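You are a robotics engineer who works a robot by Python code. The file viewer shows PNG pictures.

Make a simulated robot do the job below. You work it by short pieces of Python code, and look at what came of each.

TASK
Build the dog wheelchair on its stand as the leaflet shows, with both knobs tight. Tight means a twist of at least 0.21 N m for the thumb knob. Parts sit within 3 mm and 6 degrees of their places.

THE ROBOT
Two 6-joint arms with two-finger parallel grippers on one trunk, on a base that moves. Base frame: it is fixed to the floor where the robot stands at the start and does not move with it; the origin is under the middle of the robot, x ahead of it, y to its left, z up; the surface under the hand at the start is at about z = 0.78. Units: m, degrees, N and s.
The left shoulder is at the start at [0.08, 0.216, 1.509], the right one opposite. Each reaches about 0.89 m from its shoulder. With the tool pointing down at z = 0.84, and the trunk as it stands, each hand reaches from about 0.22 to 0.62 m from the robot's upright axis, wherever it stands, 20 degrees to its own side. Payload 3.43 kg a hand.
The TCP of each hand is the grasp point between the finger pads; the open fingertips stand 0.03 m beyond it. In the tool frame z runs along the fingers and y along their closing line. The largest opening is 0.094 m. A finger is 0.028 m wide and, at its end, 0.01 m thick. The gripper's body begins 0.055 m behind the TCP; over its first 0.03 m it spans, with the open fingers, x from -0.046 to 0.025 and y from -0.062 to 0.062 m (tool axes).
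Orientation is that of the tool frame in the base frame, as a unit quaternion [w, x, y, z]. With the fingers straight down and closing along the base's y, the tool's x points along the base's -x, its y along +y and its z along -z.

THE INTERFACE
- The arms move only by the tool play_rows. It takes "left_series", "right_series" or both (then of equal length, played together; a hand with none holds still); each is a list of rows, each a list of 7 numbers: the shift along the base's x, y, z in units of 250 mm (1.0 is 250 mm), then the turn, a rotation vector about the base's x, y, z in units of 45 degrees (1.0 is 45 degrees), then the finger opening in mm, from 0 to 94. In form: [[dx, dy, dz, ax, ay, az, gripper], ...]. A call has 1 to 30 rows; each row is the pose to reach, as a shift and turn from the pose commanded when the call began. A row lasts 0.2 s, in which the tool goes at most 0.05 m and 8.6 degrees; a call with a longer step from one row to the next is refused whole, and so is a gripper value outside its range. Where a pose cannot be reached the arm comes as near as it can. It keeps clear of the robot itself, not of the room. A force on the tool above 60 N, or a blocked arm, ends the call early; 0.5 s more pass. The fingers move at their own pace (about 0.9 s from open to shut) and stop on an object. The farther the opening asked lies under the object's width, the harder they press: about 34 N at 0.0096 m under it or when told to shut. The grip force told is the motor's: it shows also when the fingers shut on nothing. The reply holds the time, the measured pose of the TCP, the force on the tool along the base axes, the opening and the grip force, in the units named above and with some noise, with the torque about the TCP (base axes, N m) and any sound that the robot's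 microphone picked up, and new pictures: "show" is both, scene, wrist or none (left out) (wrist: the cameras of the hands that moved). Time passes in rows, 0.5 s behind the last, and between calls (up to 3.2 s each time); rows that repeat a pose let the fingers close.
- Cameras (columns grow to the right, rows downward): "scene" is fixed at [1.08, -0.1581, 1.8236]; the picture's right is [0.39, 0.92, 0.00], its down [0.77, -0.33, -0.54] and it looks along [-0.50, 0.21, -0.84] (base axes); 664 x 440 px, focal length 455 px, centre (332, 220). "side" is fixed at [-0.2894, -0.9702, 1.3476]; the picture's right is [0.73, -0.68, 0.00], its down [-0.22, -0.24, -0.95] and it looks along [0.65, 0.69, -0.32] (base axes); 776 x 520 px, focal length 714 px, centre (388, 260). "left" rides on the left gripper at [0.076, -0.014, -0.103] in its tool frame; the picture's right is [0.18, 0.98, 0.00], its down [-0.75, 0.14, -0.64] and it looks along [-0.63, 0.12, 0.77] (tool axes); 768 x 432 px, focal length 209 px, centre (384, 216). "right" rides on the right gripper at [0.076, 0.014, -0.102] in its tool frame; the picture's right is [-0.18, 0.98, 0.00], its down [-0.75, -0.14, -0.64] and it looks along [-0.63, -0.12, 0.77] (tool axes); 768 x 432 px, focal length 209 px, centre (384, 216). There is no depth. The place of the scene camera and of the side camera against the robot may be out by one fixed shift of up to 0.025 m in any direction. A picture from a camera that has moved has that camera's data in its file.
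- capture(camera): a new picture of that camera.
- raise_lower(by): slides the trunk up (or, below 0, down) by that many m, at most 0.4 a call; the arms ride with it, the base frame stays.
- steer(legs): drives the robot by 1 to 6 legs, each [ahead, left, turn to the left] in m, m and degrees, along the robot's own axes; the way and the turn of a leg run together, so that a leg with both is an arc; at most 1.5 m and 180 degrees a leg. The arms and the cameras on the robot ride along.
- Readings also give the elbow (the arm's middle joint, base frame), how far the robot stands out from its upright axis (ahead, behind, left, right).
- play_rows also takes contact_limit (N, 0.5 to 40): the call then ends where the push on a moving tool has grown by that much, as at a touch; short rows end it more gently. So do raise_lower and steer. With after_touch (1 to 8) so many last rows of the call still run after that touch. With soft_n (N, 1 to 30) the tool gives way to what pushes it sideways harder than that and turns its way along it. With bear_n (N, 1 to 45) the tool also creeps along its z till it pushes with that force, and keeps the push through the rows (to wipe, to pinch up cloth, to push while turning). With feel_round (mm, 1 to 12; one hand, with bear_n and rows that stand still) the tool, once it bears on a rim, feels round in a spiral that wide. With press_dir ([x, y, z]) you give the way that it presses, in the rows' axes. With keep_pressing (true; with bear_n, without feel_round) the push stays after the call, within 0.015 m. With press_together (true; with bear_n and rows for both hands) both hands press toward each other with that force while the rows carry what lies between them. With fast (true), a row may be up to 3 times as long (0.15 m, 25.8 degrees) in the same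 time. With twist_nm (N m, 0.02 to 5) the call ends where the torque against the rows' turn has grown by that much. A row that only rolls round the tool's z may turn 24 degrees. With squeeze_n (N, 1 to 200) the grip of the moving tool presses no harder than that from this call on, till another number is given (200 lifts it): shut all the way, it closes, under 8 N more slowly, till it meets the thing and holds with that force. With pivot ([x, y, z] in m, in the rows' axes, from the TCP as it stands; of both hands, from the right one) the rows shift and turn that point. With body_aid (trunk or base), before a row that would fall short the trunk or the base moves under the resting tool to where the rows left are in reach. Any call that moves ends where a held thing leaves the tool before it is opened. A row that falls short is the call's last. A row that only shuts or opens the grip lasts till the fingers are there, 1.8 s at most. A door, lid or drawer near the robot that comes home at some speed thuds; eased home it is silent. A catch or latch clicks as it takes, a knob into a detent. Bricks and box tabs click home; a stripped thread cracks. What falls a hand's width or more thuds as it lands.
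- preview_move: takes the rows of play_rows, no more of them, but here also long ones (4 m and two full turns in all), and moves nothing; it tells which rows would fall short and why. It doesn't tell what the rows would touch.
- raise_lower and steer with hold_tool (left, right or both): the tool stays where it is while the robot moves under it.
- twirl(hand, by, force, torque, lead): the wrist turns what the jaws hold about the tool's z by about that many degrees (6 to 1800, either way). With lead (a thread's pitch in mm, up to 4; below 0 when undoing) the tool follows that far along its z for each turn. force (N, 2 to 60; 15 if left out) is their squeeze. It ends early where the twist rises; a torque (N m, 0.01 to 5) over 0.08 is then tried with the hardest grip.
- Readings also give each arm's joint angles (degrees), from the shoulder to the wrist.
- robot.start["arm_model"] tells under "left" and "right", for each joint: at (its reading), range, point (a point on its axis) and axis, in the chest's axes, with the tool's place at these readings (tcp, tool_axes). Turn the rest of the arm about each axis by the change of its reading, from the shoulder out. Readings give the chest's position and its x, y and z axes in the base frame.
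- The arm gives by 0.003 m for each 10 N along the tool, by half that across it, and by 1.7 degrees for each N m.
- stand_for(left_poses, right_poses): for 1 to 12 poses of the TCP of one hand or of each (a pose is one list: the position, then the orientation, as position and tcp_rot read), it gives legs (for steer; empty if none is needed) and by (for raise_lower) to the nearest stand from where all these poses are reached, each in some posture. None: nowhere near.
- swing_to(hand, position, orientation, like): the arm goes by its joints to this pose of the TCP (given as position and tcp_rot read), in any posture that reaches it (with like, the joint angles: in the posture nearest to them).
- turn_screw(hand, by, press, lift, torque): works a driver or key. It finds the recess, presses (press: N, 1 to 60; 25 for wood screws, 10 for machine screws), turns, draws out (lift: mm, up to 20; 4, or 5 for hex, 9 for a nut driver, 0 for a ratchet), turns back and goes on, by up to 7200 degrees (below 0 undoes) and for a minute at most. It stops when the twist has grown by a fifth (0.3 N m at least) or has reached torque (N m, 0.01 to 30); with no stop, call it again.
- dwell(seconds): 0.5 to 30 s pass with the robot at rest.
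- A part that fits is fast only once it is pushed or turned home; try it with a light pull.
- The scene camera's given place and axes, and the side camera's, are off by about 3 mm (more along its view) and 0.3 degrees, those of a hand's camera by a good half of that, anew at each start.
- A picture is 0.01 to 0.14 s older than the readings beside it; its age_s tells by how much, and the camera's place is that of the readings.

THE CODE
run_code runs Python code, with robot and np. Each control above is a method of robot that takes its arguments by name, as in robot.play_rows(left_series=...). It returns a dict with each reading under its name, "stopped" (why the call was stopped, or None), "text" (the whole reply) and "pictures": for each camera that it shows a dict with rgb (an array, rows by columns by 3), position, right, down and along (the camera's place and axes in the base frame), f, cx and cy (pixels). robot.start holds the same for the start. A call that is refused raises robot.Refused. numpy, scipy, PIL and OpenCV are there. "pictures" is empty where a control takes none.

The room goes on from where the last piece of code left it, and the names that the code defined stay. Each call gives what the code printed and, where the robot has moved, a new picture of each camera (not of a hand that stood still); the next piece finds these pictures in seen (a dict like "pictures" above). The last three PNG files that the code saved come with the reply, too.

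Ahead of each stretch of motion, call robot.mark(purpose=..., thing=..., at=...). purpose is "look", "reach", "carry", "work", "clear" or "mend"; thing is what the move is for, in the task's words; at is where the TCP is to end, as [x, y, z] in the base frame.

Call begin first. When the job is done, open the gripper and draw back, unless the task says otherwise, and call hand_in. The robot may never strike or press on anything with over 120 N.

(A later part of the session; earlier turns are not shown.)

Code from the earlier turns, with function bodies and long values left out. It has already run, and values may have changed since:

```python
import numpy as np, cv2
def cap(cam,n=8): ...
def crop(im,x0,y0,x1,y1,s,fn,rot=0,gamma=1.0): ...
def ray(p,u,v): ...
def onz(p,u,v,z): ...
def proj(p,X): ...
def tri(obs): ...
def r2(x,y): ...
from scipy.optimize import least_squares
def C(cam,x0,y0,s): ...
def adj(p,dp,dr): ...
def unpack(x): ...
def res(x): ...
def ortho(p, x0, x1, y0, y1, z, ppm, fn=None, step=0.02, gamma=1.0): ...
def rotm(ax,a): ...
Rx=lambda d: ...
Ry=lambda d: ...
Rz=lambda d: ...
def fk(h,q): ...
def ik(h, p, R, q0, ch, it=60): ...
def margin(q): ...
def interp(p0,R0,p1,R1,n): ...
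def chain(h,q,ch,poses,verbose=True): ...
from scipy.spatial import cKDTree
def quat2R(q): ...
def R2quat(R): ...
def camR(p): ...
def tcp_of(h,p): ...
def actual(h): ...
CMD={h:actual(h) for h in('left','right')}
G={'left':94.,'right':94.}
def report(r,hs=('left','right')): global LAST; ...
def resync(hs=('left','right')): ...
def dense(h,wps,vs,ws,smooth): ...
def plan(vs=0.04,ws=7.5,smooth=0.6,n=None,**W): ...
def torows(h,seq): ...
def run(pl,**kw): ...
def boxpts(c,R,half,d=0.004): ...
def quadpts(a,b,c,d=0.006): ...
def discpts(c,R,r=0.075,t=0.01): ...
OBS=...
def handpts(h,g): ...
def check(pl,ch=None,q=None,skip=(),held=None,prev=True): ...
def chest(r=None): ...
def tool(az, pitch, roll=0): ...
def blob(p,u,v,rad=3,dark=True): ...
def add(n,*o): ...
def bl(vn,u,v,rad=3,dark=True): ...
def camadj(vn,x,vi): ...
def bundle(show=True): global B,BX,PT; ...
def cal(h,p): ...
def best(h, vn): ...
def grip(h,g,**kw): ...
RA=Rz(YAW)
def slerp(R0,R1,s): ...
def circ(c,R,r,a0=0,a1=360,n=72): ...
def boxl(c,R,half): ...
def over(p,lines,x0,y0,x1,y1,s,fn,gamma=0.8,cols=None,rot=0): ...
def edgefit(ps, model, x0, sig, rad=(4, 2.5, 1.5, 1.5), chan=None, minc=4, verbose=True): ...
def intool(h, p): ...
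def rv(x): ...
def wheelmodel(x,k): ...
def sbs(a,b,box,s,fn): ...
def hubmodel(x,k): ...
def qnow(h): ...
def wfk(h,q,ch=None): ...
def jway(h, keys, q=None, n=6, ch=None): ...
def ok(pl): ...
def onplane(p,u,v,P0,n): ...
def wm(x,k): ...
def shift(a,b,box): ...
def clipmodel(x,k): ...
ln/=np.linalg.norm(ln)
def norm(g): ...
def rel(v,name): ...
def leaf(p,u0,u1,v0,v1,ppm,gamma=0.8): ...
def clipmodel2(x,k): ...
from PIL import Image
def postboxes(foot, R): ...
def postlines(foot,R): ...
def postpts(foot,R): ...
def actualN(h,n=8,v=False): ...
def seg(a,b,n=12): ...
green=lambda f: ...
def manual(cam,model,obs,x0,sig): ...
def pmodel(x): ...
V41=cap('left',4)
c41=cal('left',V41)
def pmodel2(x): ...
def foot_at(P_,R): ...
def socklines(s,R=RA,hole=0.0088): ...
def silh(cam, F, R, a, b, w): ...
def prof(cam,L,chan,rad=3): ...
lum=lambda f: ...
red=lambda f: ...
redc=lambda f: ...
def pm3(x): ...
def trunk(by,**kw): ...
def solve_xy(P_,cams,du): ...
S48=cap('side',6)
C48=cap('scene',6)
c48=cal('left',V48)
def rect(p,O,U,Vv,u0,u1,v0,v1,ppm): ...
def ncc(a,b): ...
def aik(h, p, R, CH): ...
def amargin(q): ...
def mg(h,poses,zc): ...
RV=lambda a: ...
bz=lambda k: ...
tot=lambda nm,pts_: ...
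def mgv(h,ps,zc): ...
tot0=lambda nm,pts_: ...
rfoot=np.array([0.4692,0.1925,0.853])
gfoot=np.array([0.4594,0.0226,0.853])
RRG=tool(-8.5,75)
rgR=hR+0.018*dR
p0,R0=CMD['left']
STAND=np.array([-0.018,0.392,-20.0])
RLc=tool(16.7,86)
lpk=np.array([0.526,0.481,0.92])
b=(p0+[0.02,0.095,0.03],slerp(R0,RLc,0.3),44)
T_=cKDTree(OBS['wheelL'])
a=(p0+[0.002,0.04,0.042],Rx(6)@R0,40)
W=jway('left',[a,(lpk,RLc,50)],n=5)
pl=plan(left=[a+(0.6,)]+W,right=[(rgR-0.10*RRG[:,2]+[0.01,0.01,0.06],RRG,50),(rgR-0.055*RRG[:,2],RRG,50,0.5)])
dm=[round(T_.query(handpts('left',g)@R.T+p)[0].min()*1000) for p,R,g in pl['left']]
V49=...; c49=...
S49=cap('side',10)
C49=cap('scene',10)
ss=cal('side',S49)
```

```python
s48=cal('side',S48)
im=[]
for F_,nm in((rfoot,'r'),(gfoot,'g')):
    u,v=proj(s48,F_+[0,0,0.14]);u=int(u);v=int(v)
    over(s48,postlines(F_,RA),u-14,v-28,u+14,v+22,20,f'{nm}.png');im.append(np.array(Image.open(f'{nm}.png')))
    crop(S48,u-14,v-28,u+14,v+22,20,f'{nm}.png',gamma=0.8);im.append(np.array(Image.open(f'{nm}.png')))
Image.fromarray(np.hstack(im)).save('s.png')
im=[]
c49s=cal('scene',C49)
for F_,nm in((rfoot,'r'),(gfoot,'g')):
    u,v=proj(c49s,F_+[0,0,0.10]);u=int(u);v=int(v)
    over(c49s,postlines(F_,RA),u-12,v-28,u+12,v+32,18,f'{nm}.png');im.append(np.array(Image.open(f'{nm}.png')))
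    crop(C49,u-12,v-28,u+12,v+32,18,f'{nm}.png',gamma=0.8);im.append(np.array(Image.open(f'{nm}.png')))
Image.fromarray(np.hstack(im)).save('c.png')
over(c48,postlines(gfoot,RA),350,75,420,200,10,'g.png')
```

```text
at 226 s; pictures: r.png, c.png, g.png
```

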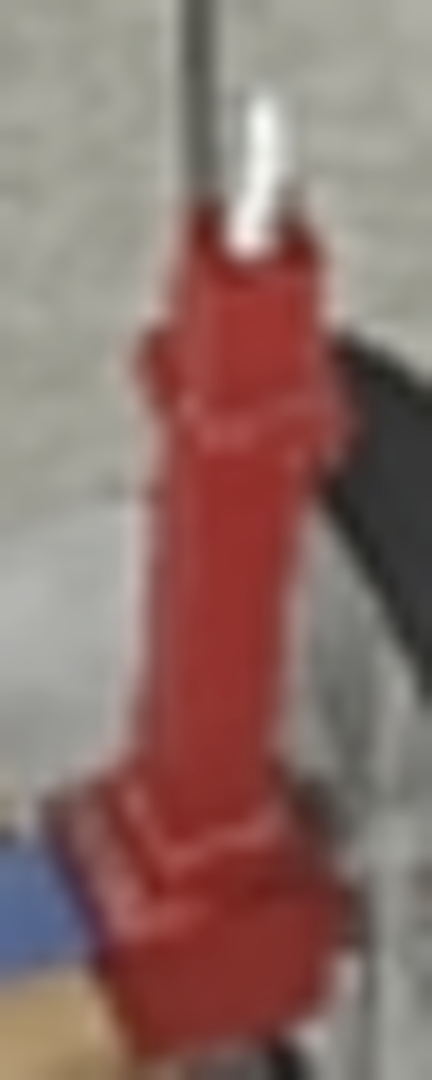

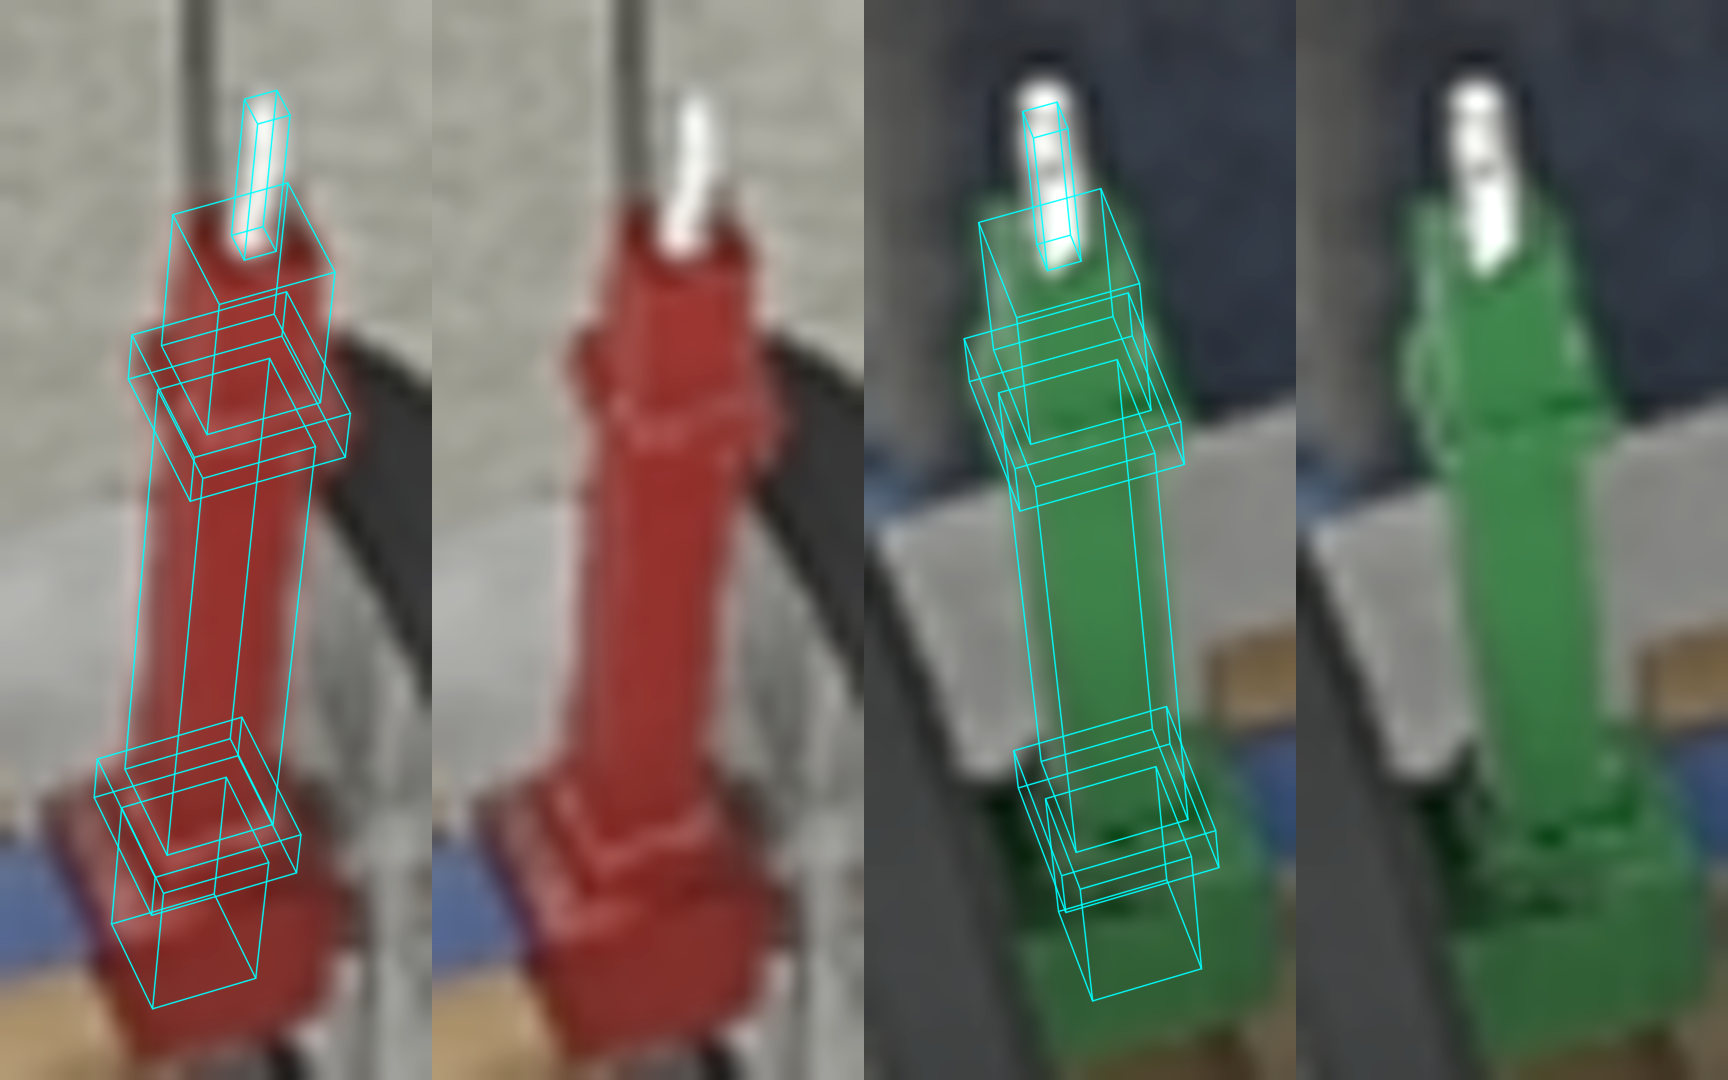

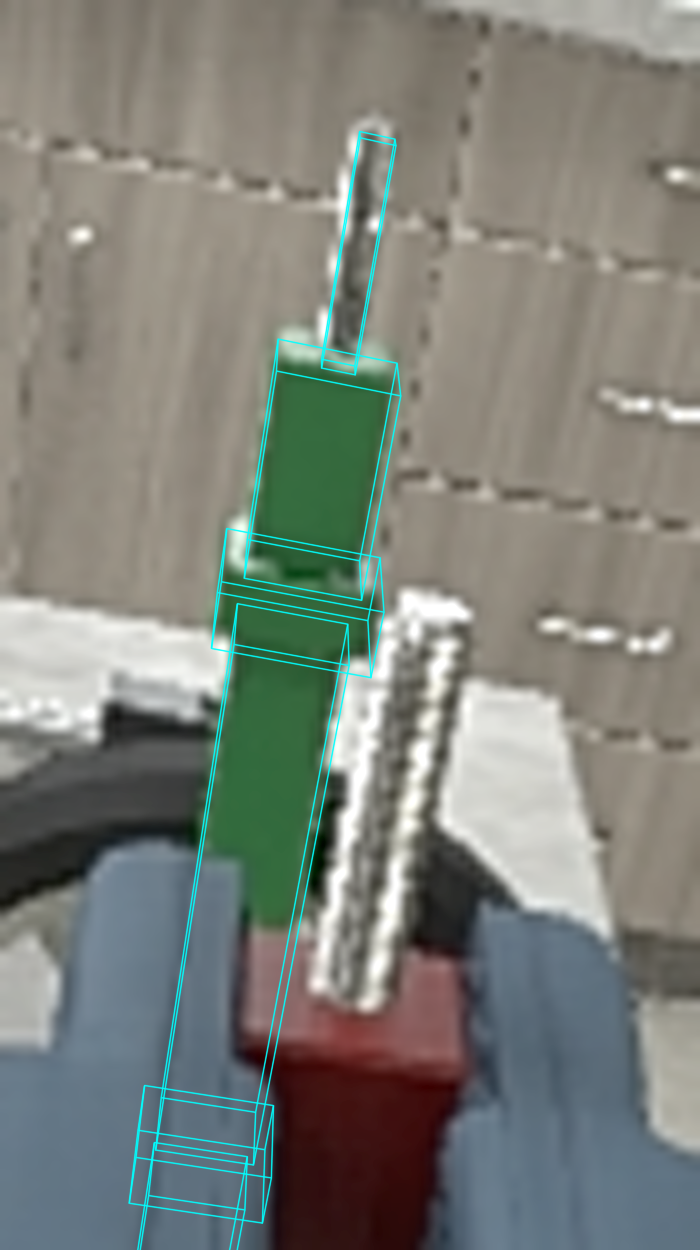

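View s.png

```text
The path s.png is not an absolute path, it should start with `/`. Maybe you meant /s.png?
```

```python
Image.open('s.png').save('s2.png')
```

```text
at 226 s; pictures: none, as the robot has not moved
```

```python
a_=np.array(Image.open('s.png'));Image.fromarray(a_[:,:,:3]).resize((1800,803)).save('s3.png')
```

```text
at 226 s; pictures: s3.png
```

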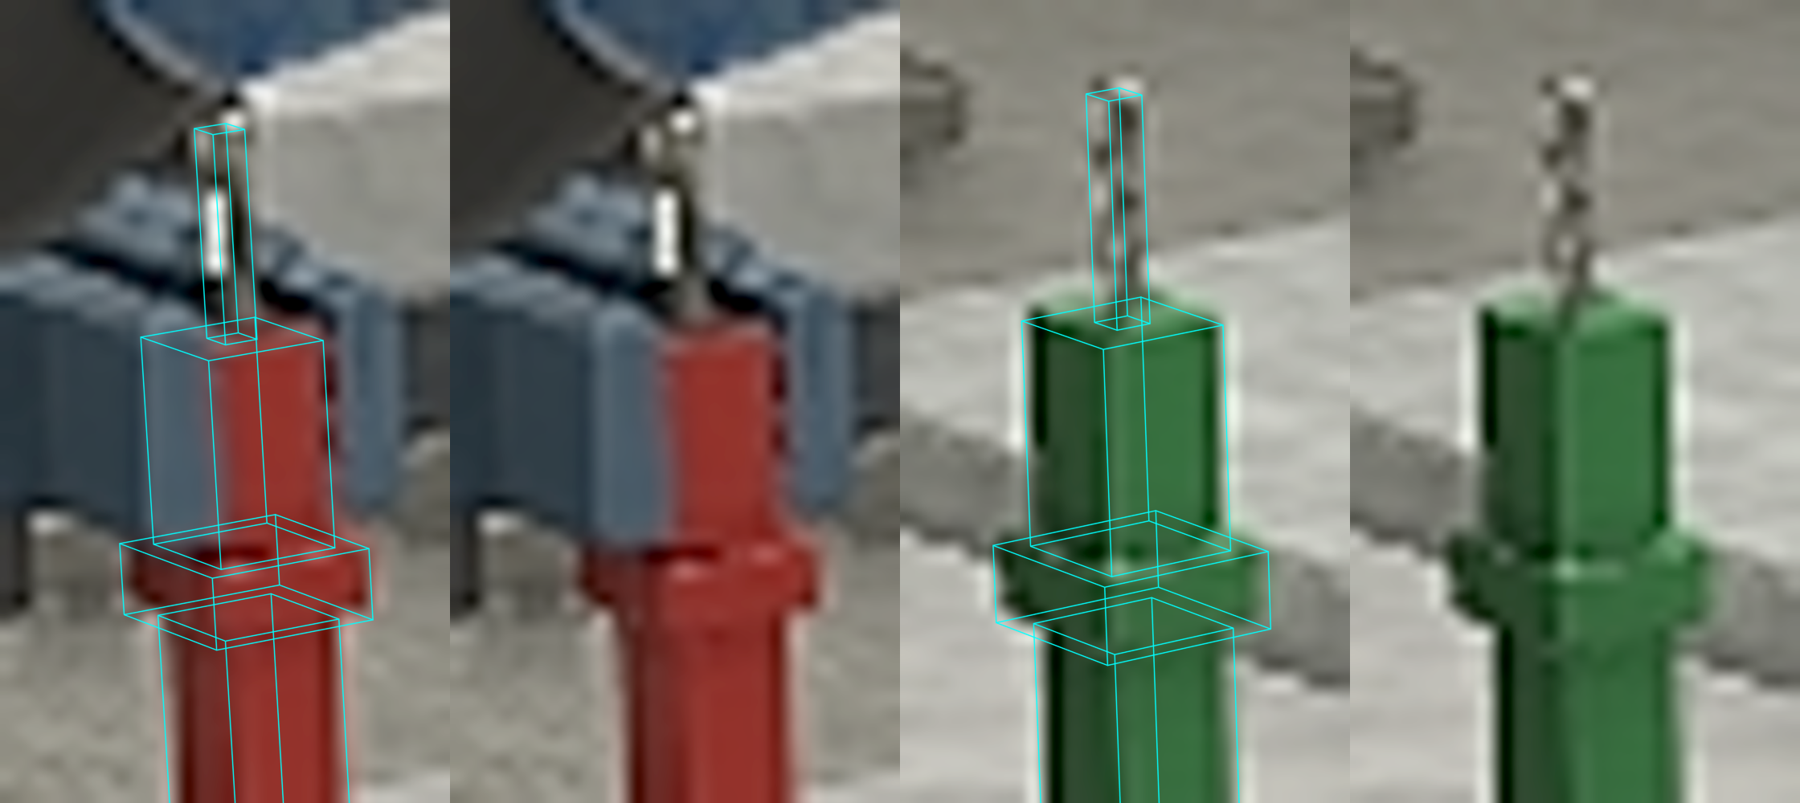

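```python
rfoot[2]=gfoot[2]=0.8543
crop(V49,345,90,425,250,8,'g.png',gamma=0.6)
V49L=cap('left',6);c49L=cal('left',V49L)
crop(V49L,355,0,565,235,6,'l.png',gamma=0.6)
crop(V41,305,165,355,230,18,'e.png',gamma=0.7)
```

```text
at 226 s; pictures: g.png, l.png, e.png
```

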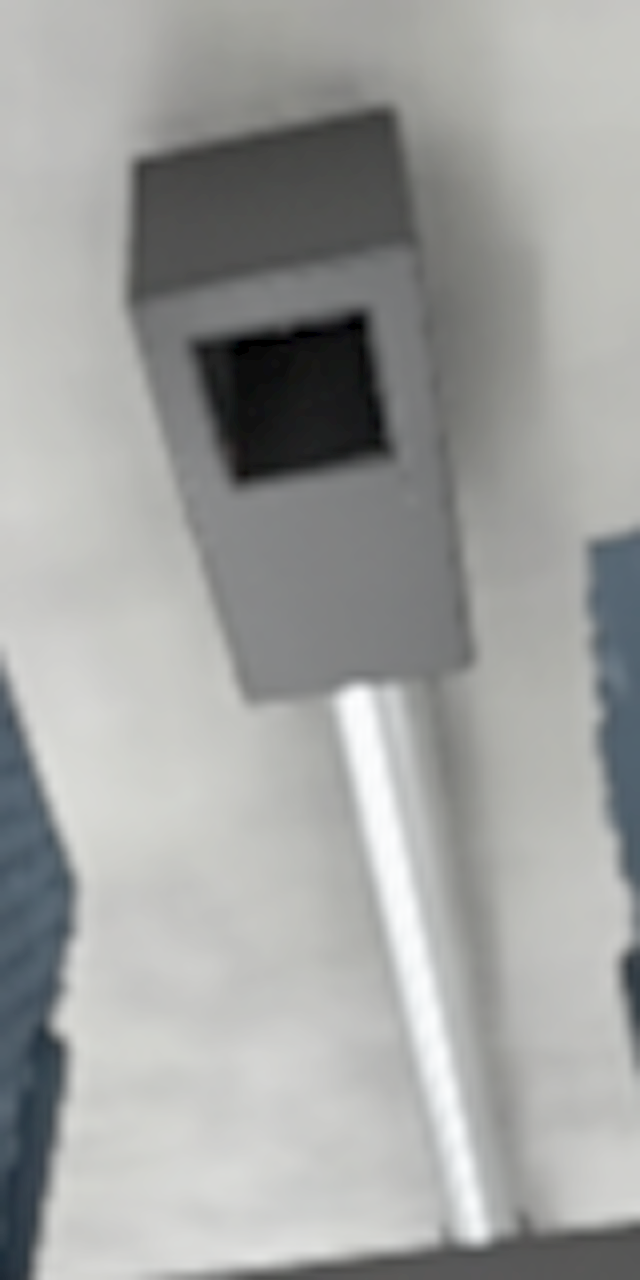

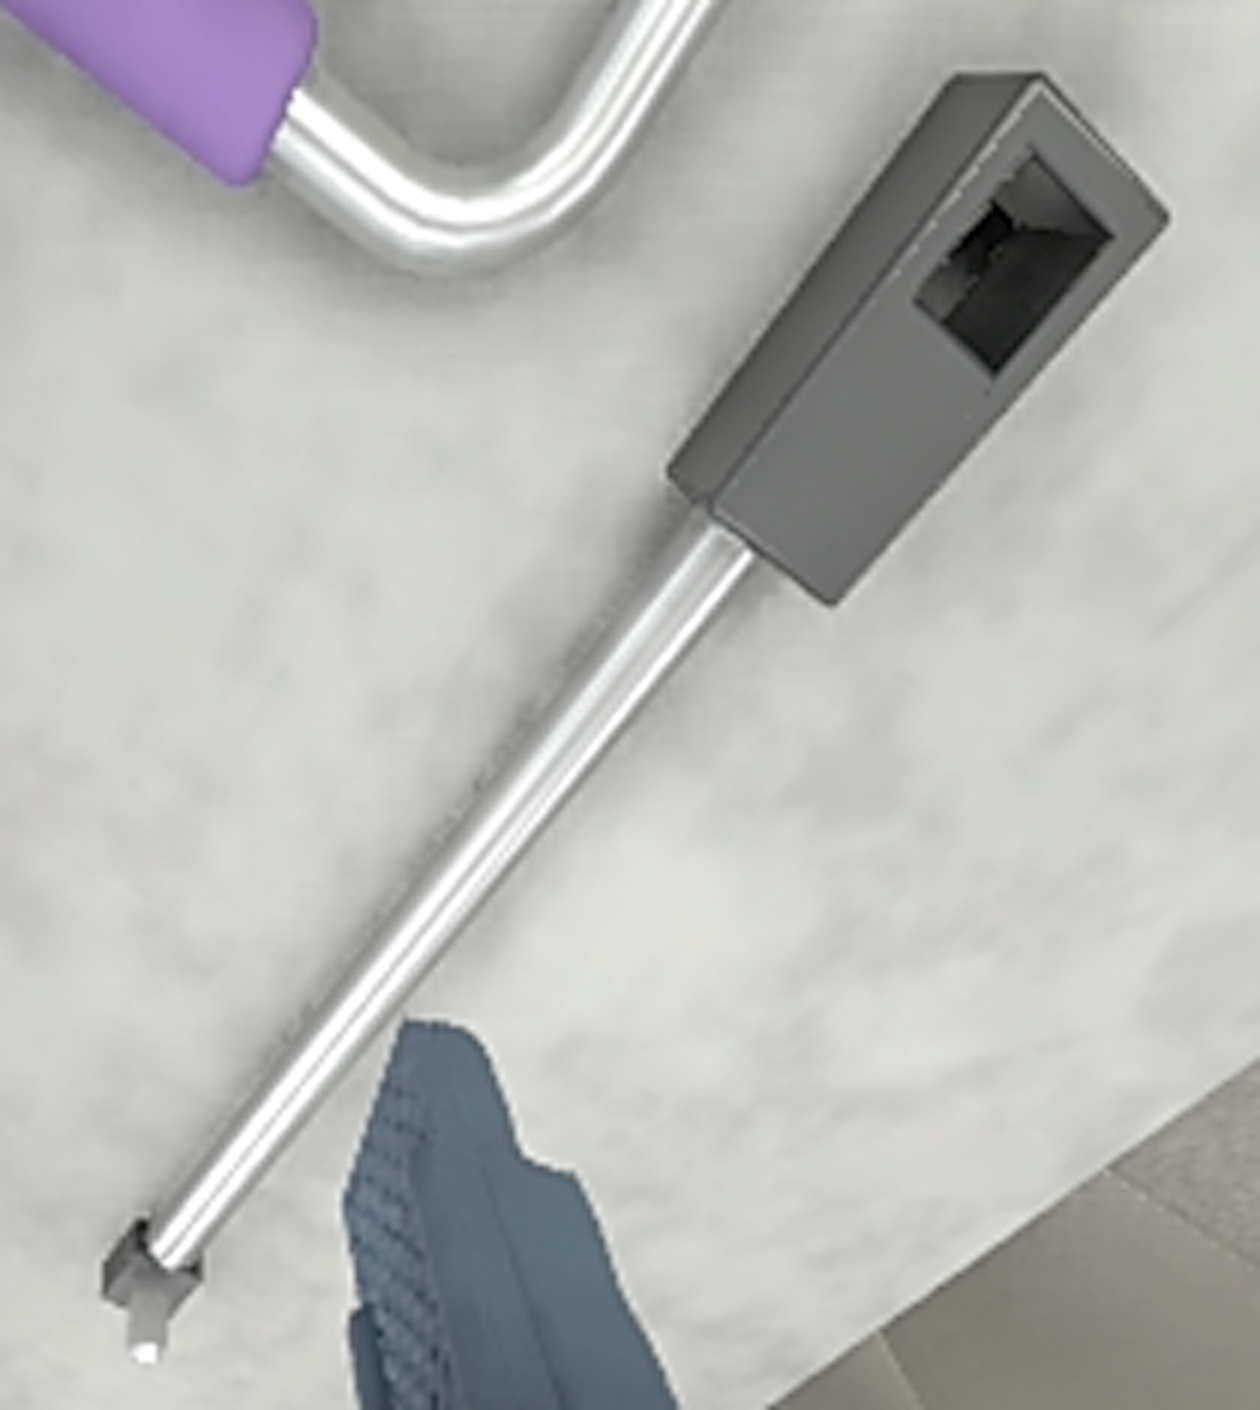

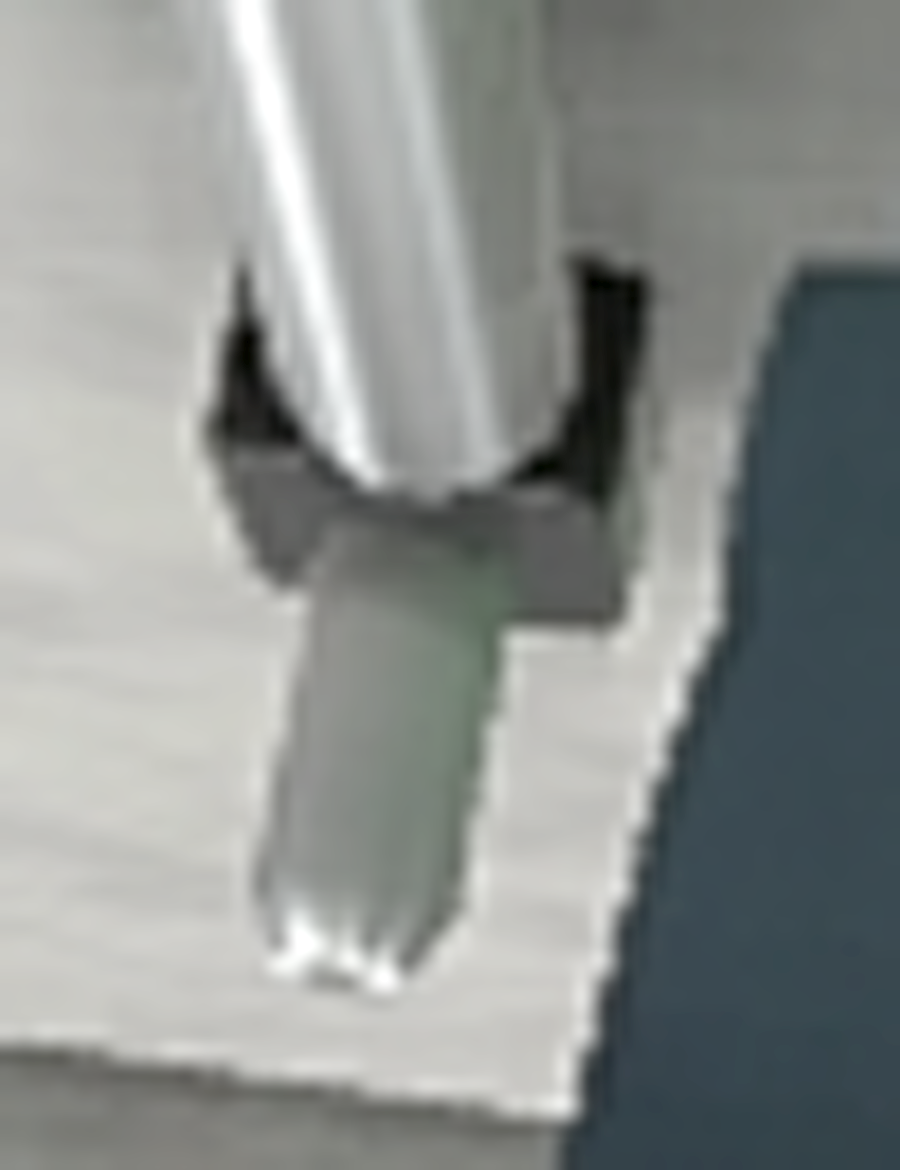

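```python
# rail frame: origin at the hole's centre on the block's underside, x along the rail
oL=np.array([(955,72),(1042,74),(1171,217),(832,607),(712,510),(666,472),(1033,147),(1114,235),(996,377),(912,300),(146,1219),(103,1268),(203,1279),(146,1354)])/6+[355,0]
oE=np.array([(240,250),(650,268),(205,440),(615,497),(278,588),(622,628),(340,972)])/18+[305,165]
oR=np.array([(135,160),(394,106),(413,241),(129,300),(248,703),(474,664),(191,342),(367,311),(393,456),(235,486)])/8+[345,90]
def railpts(d):
    rb,fb,w,H,hh,L,el,ew,z0,z1,zp=d
    A1=np.array([(-rb,-w,0),(-rb,-w,H),(-rb,w,H),(fb,w,H),(fb,-w,H),(fb,-w,0),(-hh,-hh,H),(-hh,hh,H),(hh,hh,H),(hh,-hh,H),(L-el,-ew,z0),(L+el,-ew,z0),(L-el,ew,z1),(L,0,zp)])
    A2=np.array([(L-el,-ew,z0),(L-el,ew,z0),(L-el,-ew,z1),(L-el,ew,z1),(L+el,-ew,z1),(L+el,ew,z1),(L,0,zp)])
    A3=np.array([(-rb,-w,0),(-rb,w,0),(-rb,w,H),(-rb,-w,H),(fb,-w,H),(fb,w,H),(-hh,-hh,H),(-hh,hh,H),(hh,hh,H),(hh,-hh,H)])
    return A1,A2,A3
x0=np.r_[0.4144,0.5472,0.780,-3.4,1.5, 0.4325,-0.3715,0.780,-8.5, 0.013,0.039,0.013,0.026,0.0085,0.230,0.009,0.009,0.007,0.019,0.039, 0,0,0]
sg=np.r_[.004,.004,.001,2,2, .004,.004,.001,2, .002,.003,.002,.002,.001,.005,.003,.003,.004,.004,.006,.001,.001,.001]
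def rres(z):
    x=x0+z*sg;A1,A2,A3=railpts(x[9:20]);RL_=Rz(x[3])@Ry(x[4]);RR_=Rz(x[8])@Ry(x[4])
    e=[(proj(c49L,A1@RL_.T+x[:3])-oL),(proj(c41,A2@RL_.T+x[:3]+x[20:23])-oE),(proj(c49,A3@RR_.T+x[5:8])-oR)]
    zt=lambda p:(RL_@p+x[:3])[2]
    cons=[(zt(np.array([x[10],0,0]))-zt(np.array([x[14]+x[15],0,x[17]])))/0.0003]
    return np.r_[z,cons,np.concatenate(e).ravel()/0.4]
s=least_squares(rres,0*x0,loss='soft_l1');xrl=x0+s.x*sg;print(xrl[:9],'\ndims mm',xrl[9:]*1000);print(np.round(s.fun[len(x0)+1:]*0.4,1).reshape(-1,2).tolist())
RD_=xrl[9:20]
def railboxes(d=RD_):
    rb,fb,w,H,hh,L,el,ew,z0,z1,zp=d
    return [(np.array([(fb-rb)/2,0,H/2]),np.array([(fb+rb)/2,w,H/2])),(np.array([(fb+L-el)/2,0,H/2]),np.array([(L-el-fb)/2,0.005,0.005])),(np.array([L,0,(z0+z1)/2]),np.array([el,ew,(z1-z0)/2])),(np.array([L,0,(z1+zp)/2]),np.array([0.004,0.004,(zp-z1)/2])),(np.array([0,0,H/2]),np.array([hh,hh,H/2]))]
def raillines(o,R): return [l for c,hf in railboxes() for l in boxl(o+R@c,R,hf)]
def railcloud(o,R): return np.concatenate([boxpts(o+R@c,R,hf) for c,hf in railboxes()[:4]])
oRr=xrl[5:8];RRr=Rz(xrl[8])@Ry(xrl[4]);oLr=xrl[:3];RLr=Rz(xrl[3])@Ry(xrl[4])
over(cal('side',S49),raillines(oRr,RRr),450,335,600,425,11,'s.png')
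crop(S49,560,340,600,385,24,'e.png')
```

```text
[ 0.4147  0.5457  0.7816 -2.9877  0.6373  0.4335 -0.3708  0.7794 -8.1277] 
dims mm [ 13.3034  39.0844  13.0666  24.6782   8.4149 229.985   10.1854   9.3508   2.2914  13.6436  36.0678  -0.3007  -1.1648   0.1714]
[[0.3, 0.1], [0.0, -0.0], [0.4, 0.1], [0.2, 0.2], [-0.5, -0.3], [0.1, -0.4], [-0.6, 0.2], [-0.1, 0.3], [-0.2, -0.1], [0.0, -0.4], [-0.9, -0.2], [-0.1, 0.1], [0.3, -0.2], [0.3, 0.2], [0.8, -1.7], [-0.2, 1.0], [0.2, -0.1], [-0.4, 0.3], [-0.7, -0.7], [0.1, 0.3], [0.3, -0.0], [-0.3, -0.1], [-0.3, -0.1], [-0.0, 0.6], [0.1, 0.3], [0.2, 0.2], [-0.2, 0.4], [0.2, -0.3], [0.4, -0.7], [0.3, -0.1], [-0.4, -0.1]]
at 226 s; pictures: s.png, e.png
```

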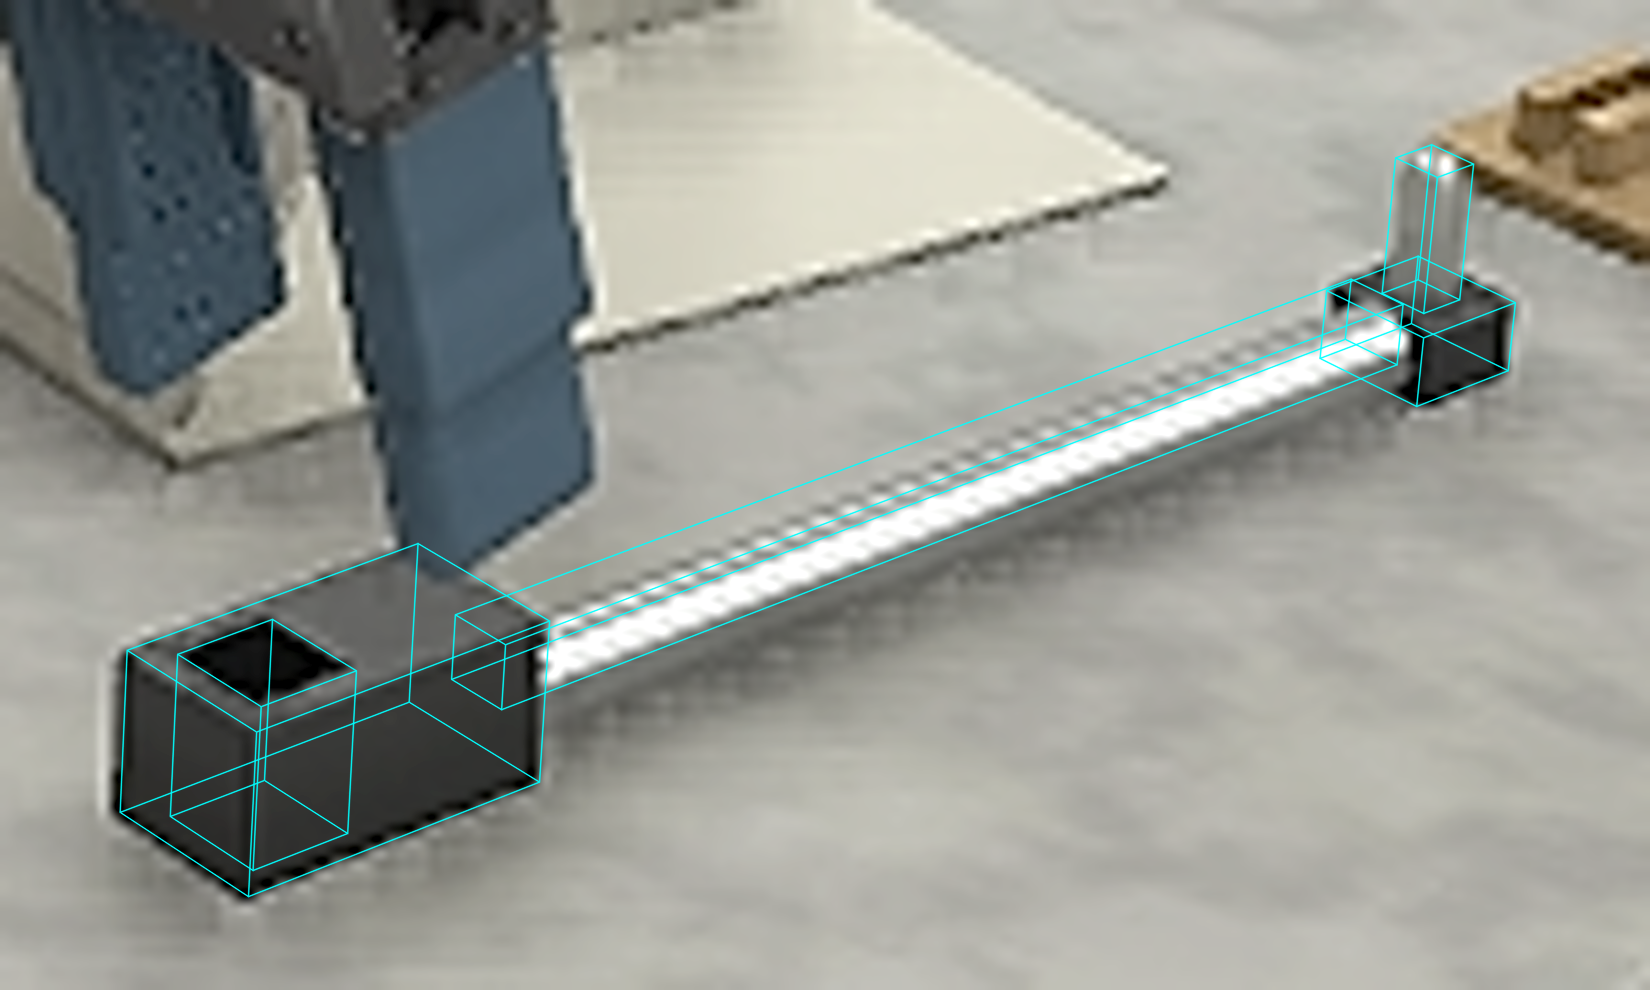

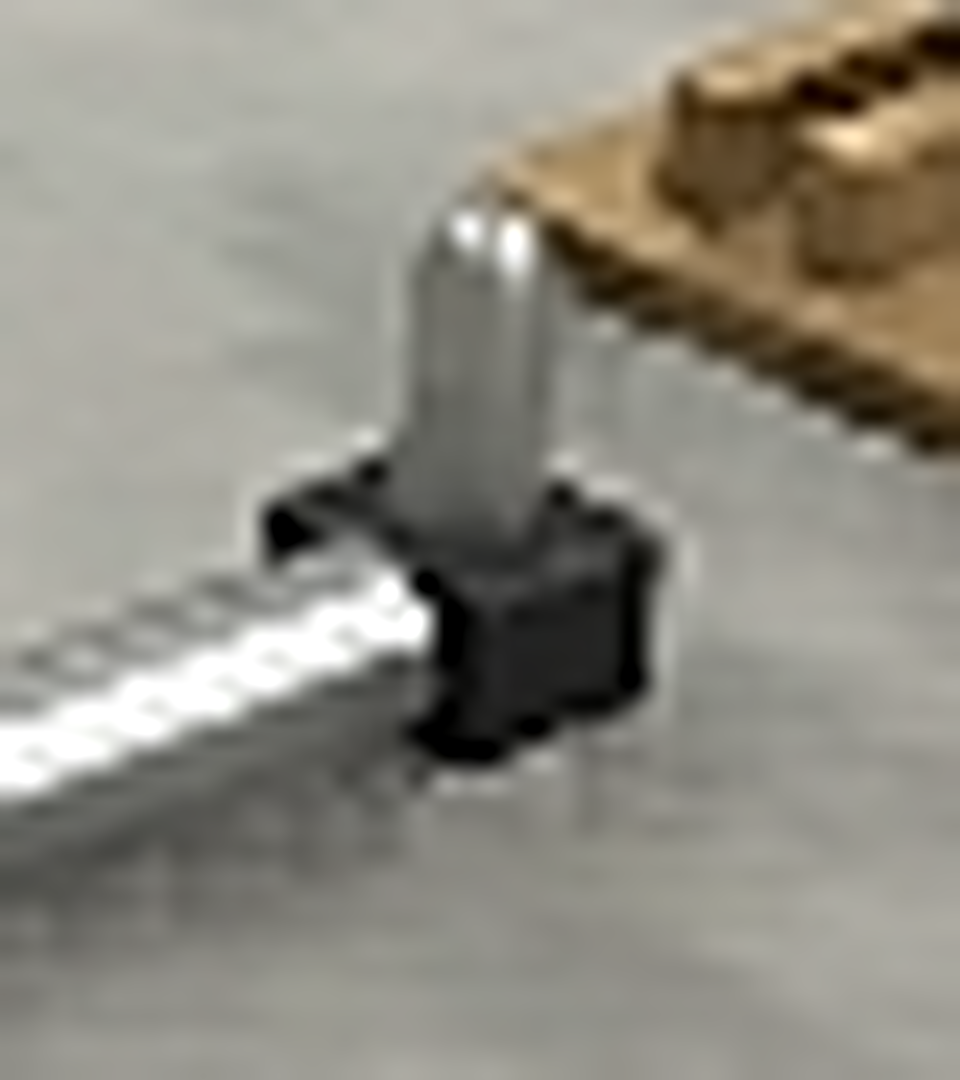

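```python
RD_=np.array([0.013,0.039,0.013,0.025,0.0084,0.230,0.010,0.0094,0.0,0.0135,0.0345])
def railboxes(d=None):
    rb,fb,w,H,hh,L,el,ew,z0,z1,zp=RD_
    return [(np.array([(fb-rb)/2,0,H/2]),np.array([(fb+rb)/2,w,H/2])),(np.array([(fb+L-el)/2,0,0.007]),np.array([(L-el-fb)/2,0.006,0.006])),(np.array([L,0,(z0+z1)/2]),np.array([el,ew,(z1-z0)/2])),(np.array([L,0,(z1+zp)/2]),np.array([0.004,0.004,(zp-z1)/2])),(np.array([0,0,H/2]),np.array([hh,hh,H/2]))]
xx=manual(c49,lambda x:railpts(RD_)[2]@(Rz(x[3])@Ry(x[4])).T+x[:3],oR,[0.4335,-0.3708,0.7795,-8.15,0],[.003,.003,.0007,0.2,0.2]);print(xx)
oRr=xx[:3];RRr=Rz(xx[3])
RRG=tool(xx[3],75);rgR=oRr+0.012*RRr[:,0];rgR[2]=0.8140
resync(('right',))
robot.mark(purpose='reach',thing='right rail',at=[float(v) for v in rgR])
pl=plan(right=[(rgR,RRG,48)],vs=0.015,smooth=0.4)
r=run(pl,contact_limit=6)
if not r['stopped']: r=grip('right',0)
V50=cap('right',6);c50=cal('right',V50);t50,R50=tcp_of('right',V50);S50=cap('side',8)
over(c50,raillines(oRr,RRr),330,120,440,270,8,'g.png',gamma=0.6)
crop(V50,330,120,440,270,8,'g2.png',gamma=0.6)
print('tip shift',shift(S49,S50,(566,345,592,376)))
```

```text
resid px [[-0.1, -0.0], [-0.4, -0.0], [-0.1, 0.7], [0.2, 0.3], [0.3, 0.3], [-0.3, 0.5], [0.1, -0.5], [0.3, -1.0], [0.3, -0.2], [-0.5, -0.2]]
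[ 0.4333 -0.3708  0.7793 -8.1338  0.0465]
stopped: None | t 228.5 | base [0.1474, 0.1821, 0.1] chest z 1.5026
 right: at [ 0.4451 -0.3709  0.8164] cmd-act mm [ 0.1 -1.5 -2.4] deg [0.3 0.1 0.1] F [-0.9, 0.0, -0.2] T [-0.02, -0.01, -0.02] w 0.0479 gf 0.1 q [ 64   6   0  66  14 -64 -61]
  > right joints allow a turn about the tool's z of: [230.0, -110.0]
stopped: None | t 229.5 | base [0.1474, 0.1821, 0.1] chest z 1.5026
 right: at [ 0.4451 -0.3708  0.8159] cmd-act mm [ 0.1 -1.7 -1.9] deg [0.2 0.1 0.1] F [-0.5, 0.8, 1.4] T [0.03, 0.08, 0.01] w 0.0274 gf 34.0 q [ 64   6   0  66  14 -64 -61]
  > right joints allow a turn about the tool's z of: [230.0, -110.0]
tip shift [ 0.01 -0.  ]
at 230 s; pictures: scene, right, side, g.png, g2.png
```

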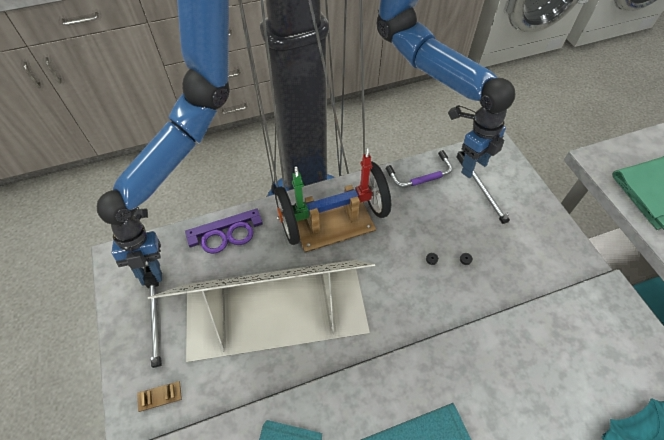

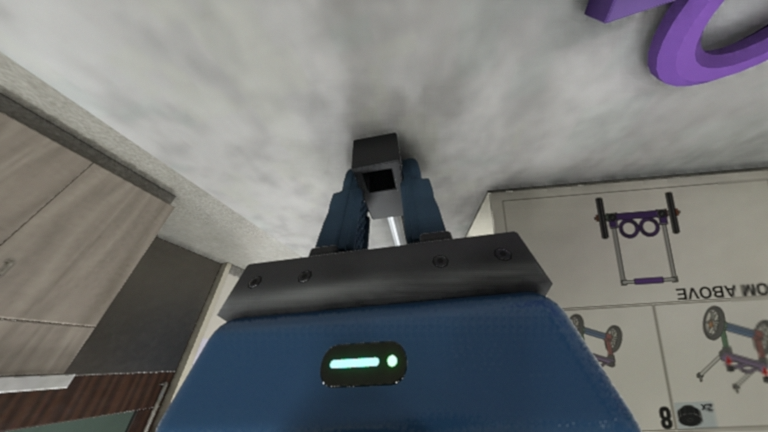

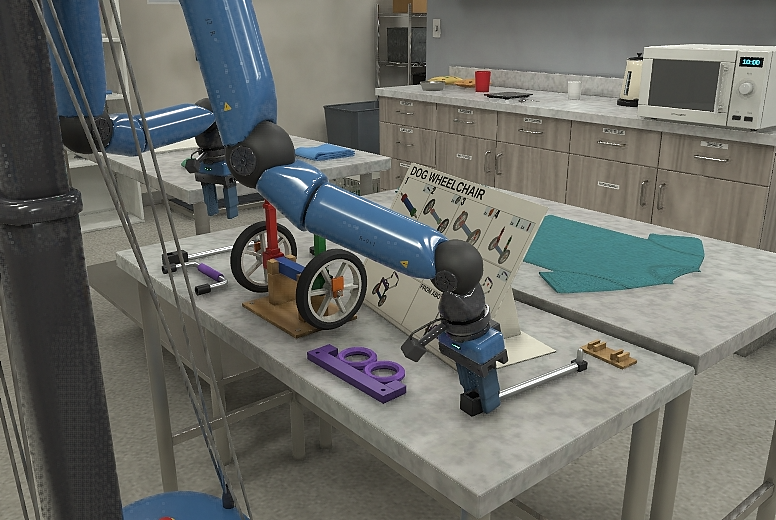

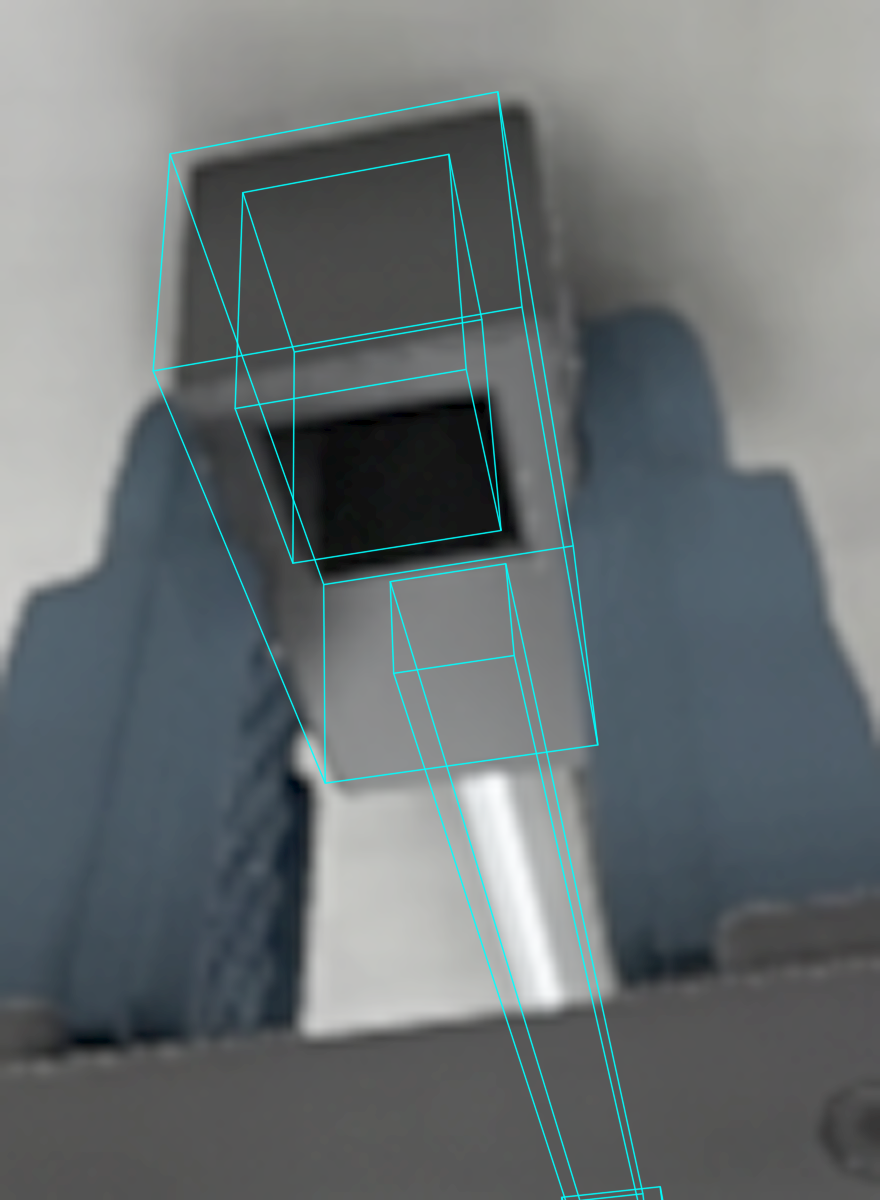

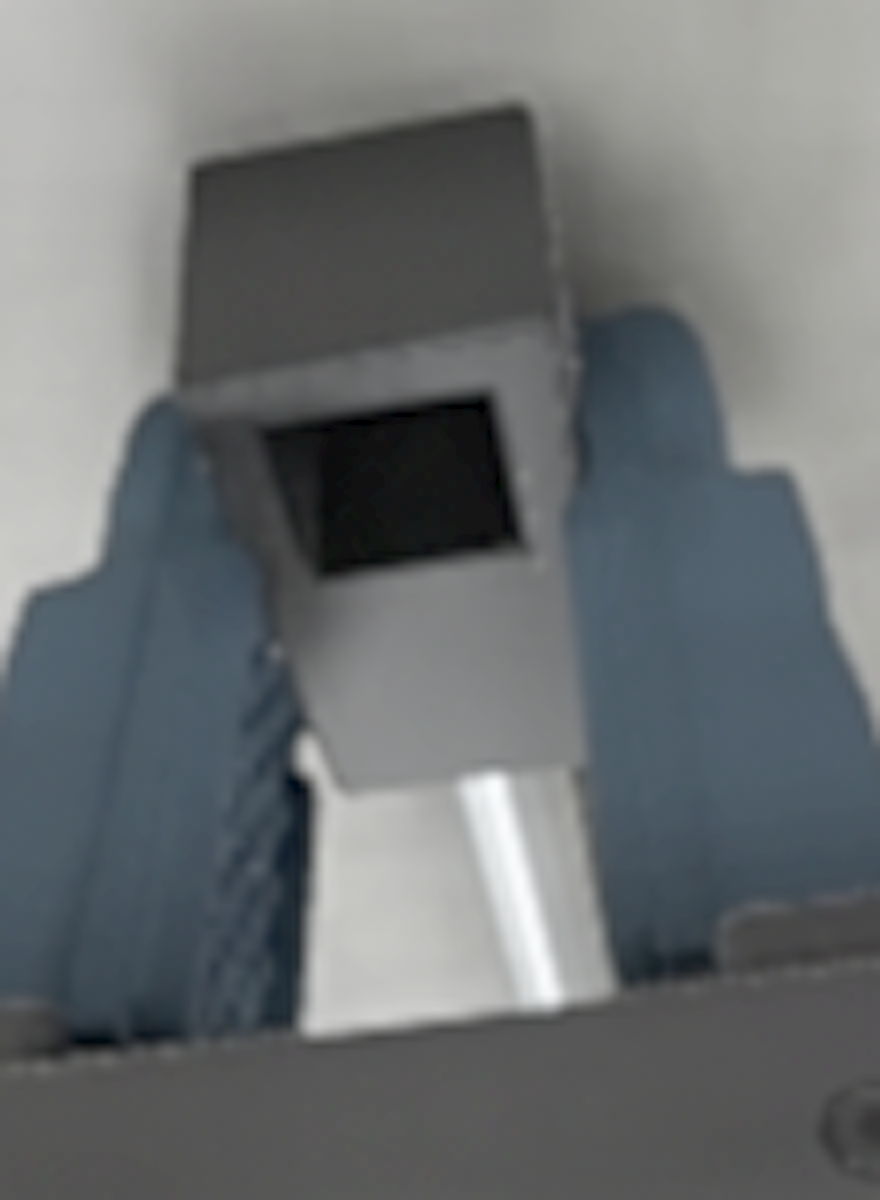

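```python
o50=np.array([(191,166),(529,100),(551,314),(176,390),(342,794),(262,430),(494,394),(525,548),(318,579)])/8+[330,120]
idx=[0,1,2,3,4,6,7,8,9]
xx=manual(c50,lambda x:railpts(RD_)[2][idx]@(Rz(x[3])@Ry(x[4])@Rx(x[5])).T+x[:3],o50,[0.434,-0.3692,0.7802,-8.5,0,0],[.003,.003,.002,0.3,0.15,0.5]);print(xx)
Rw=Rz(xx[3])@Ry(xx[4])@Rx(xx[5]);OTR=R50.T@(xx[:3]-t50);RTR=R50.T@Rw;print(OTR,'\n',RTR)
heldRR=railcloud(OTR,RTR);OBS.pop('railR',None)
OBS['leaflet']=OBS['leaflet']-0.0025*ln
OBS['gpost']=postpts(gfoot,RA);OBS['rpost']=postpts(rfoot,RA)
resync(('right',))
p0,R0=CMD['right']
# where the hand must be after the drive, seen from the present stand
def restand(p,R,a,b):
    # pose that rides from stand a to stand b
    Rr_=Rz(b[2]-a[2]);return Rr_@(np.array(p)-[a[0],a[1],0])+[b[0],b[1],0],Rr_@R
NOW=np.array([0.1474,0.1821,0.1])
RIRr=RA@RTR.T;pIn=gfoot+[0,0,0.129]-RIRr@OTR;print('seat',pIn)
print(restand(pIn,RIRr,STAND,NOW))
pc=np.array([0.55,-0.27,1.11]);Rc=Rz(14)@R0
pl=plan(right=[(p0+[0,0,0.05],R0,0,0.6),(p0+[0.03,-0.005,0.2],R0,0),((0.51,-0.36,1.105),Rz(3)@R0,0),(pc,Rc,0)])
check(pl,held={'right':heldRR})
print(restand(pc,Rc,NOW,STAND)[0],restand(*CMD['left'],NOW,STAND)[0])
```

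```text
resid px [[0.2, -0.0], [-0.6, 0.6], [0.2, 1.3], [0.2, -0.3], [0.1, 0.6], [-0.2, -0.6], [0.1, -0.9], [0.1, -0.1], [-0.4, 0.1]]
[ 0.4336 -0.3689  0.7814 -8.3492  0.0738  0.0297]
[0.0202 0.0003 0.0302] 
 [[-0.9651 -0.0027 -0.262 ]
 [-0.0017  1.     -0.0042]
 [ 0.262  -0.0036 -0.9651]]
seat [0.4709 0.0218 1.0177]
(array([0.7338, 0.0025, 1.0177]), array([[-0.9231, -0.2906,  0.2519],
       [-0.2815,  0.9568,  0.0723],
       [-0.262 , -0.0042, -0.9651]]))
right 13 rows; margin -1 (row 12, joint 4) err 0.0000 end q [  42    7  119   12 -116  -41] near(mm,row): {('hand', 'table'): (13, 0), ('held', 'table'): (10, 0), ('held', 'leaflet'): (26, 9)}
every row is in reach
[ 0.2047 -0.1709  1.11  ] [0.4403 0.5426 0.92  ]
at 230 s; pictures: scene, side
```

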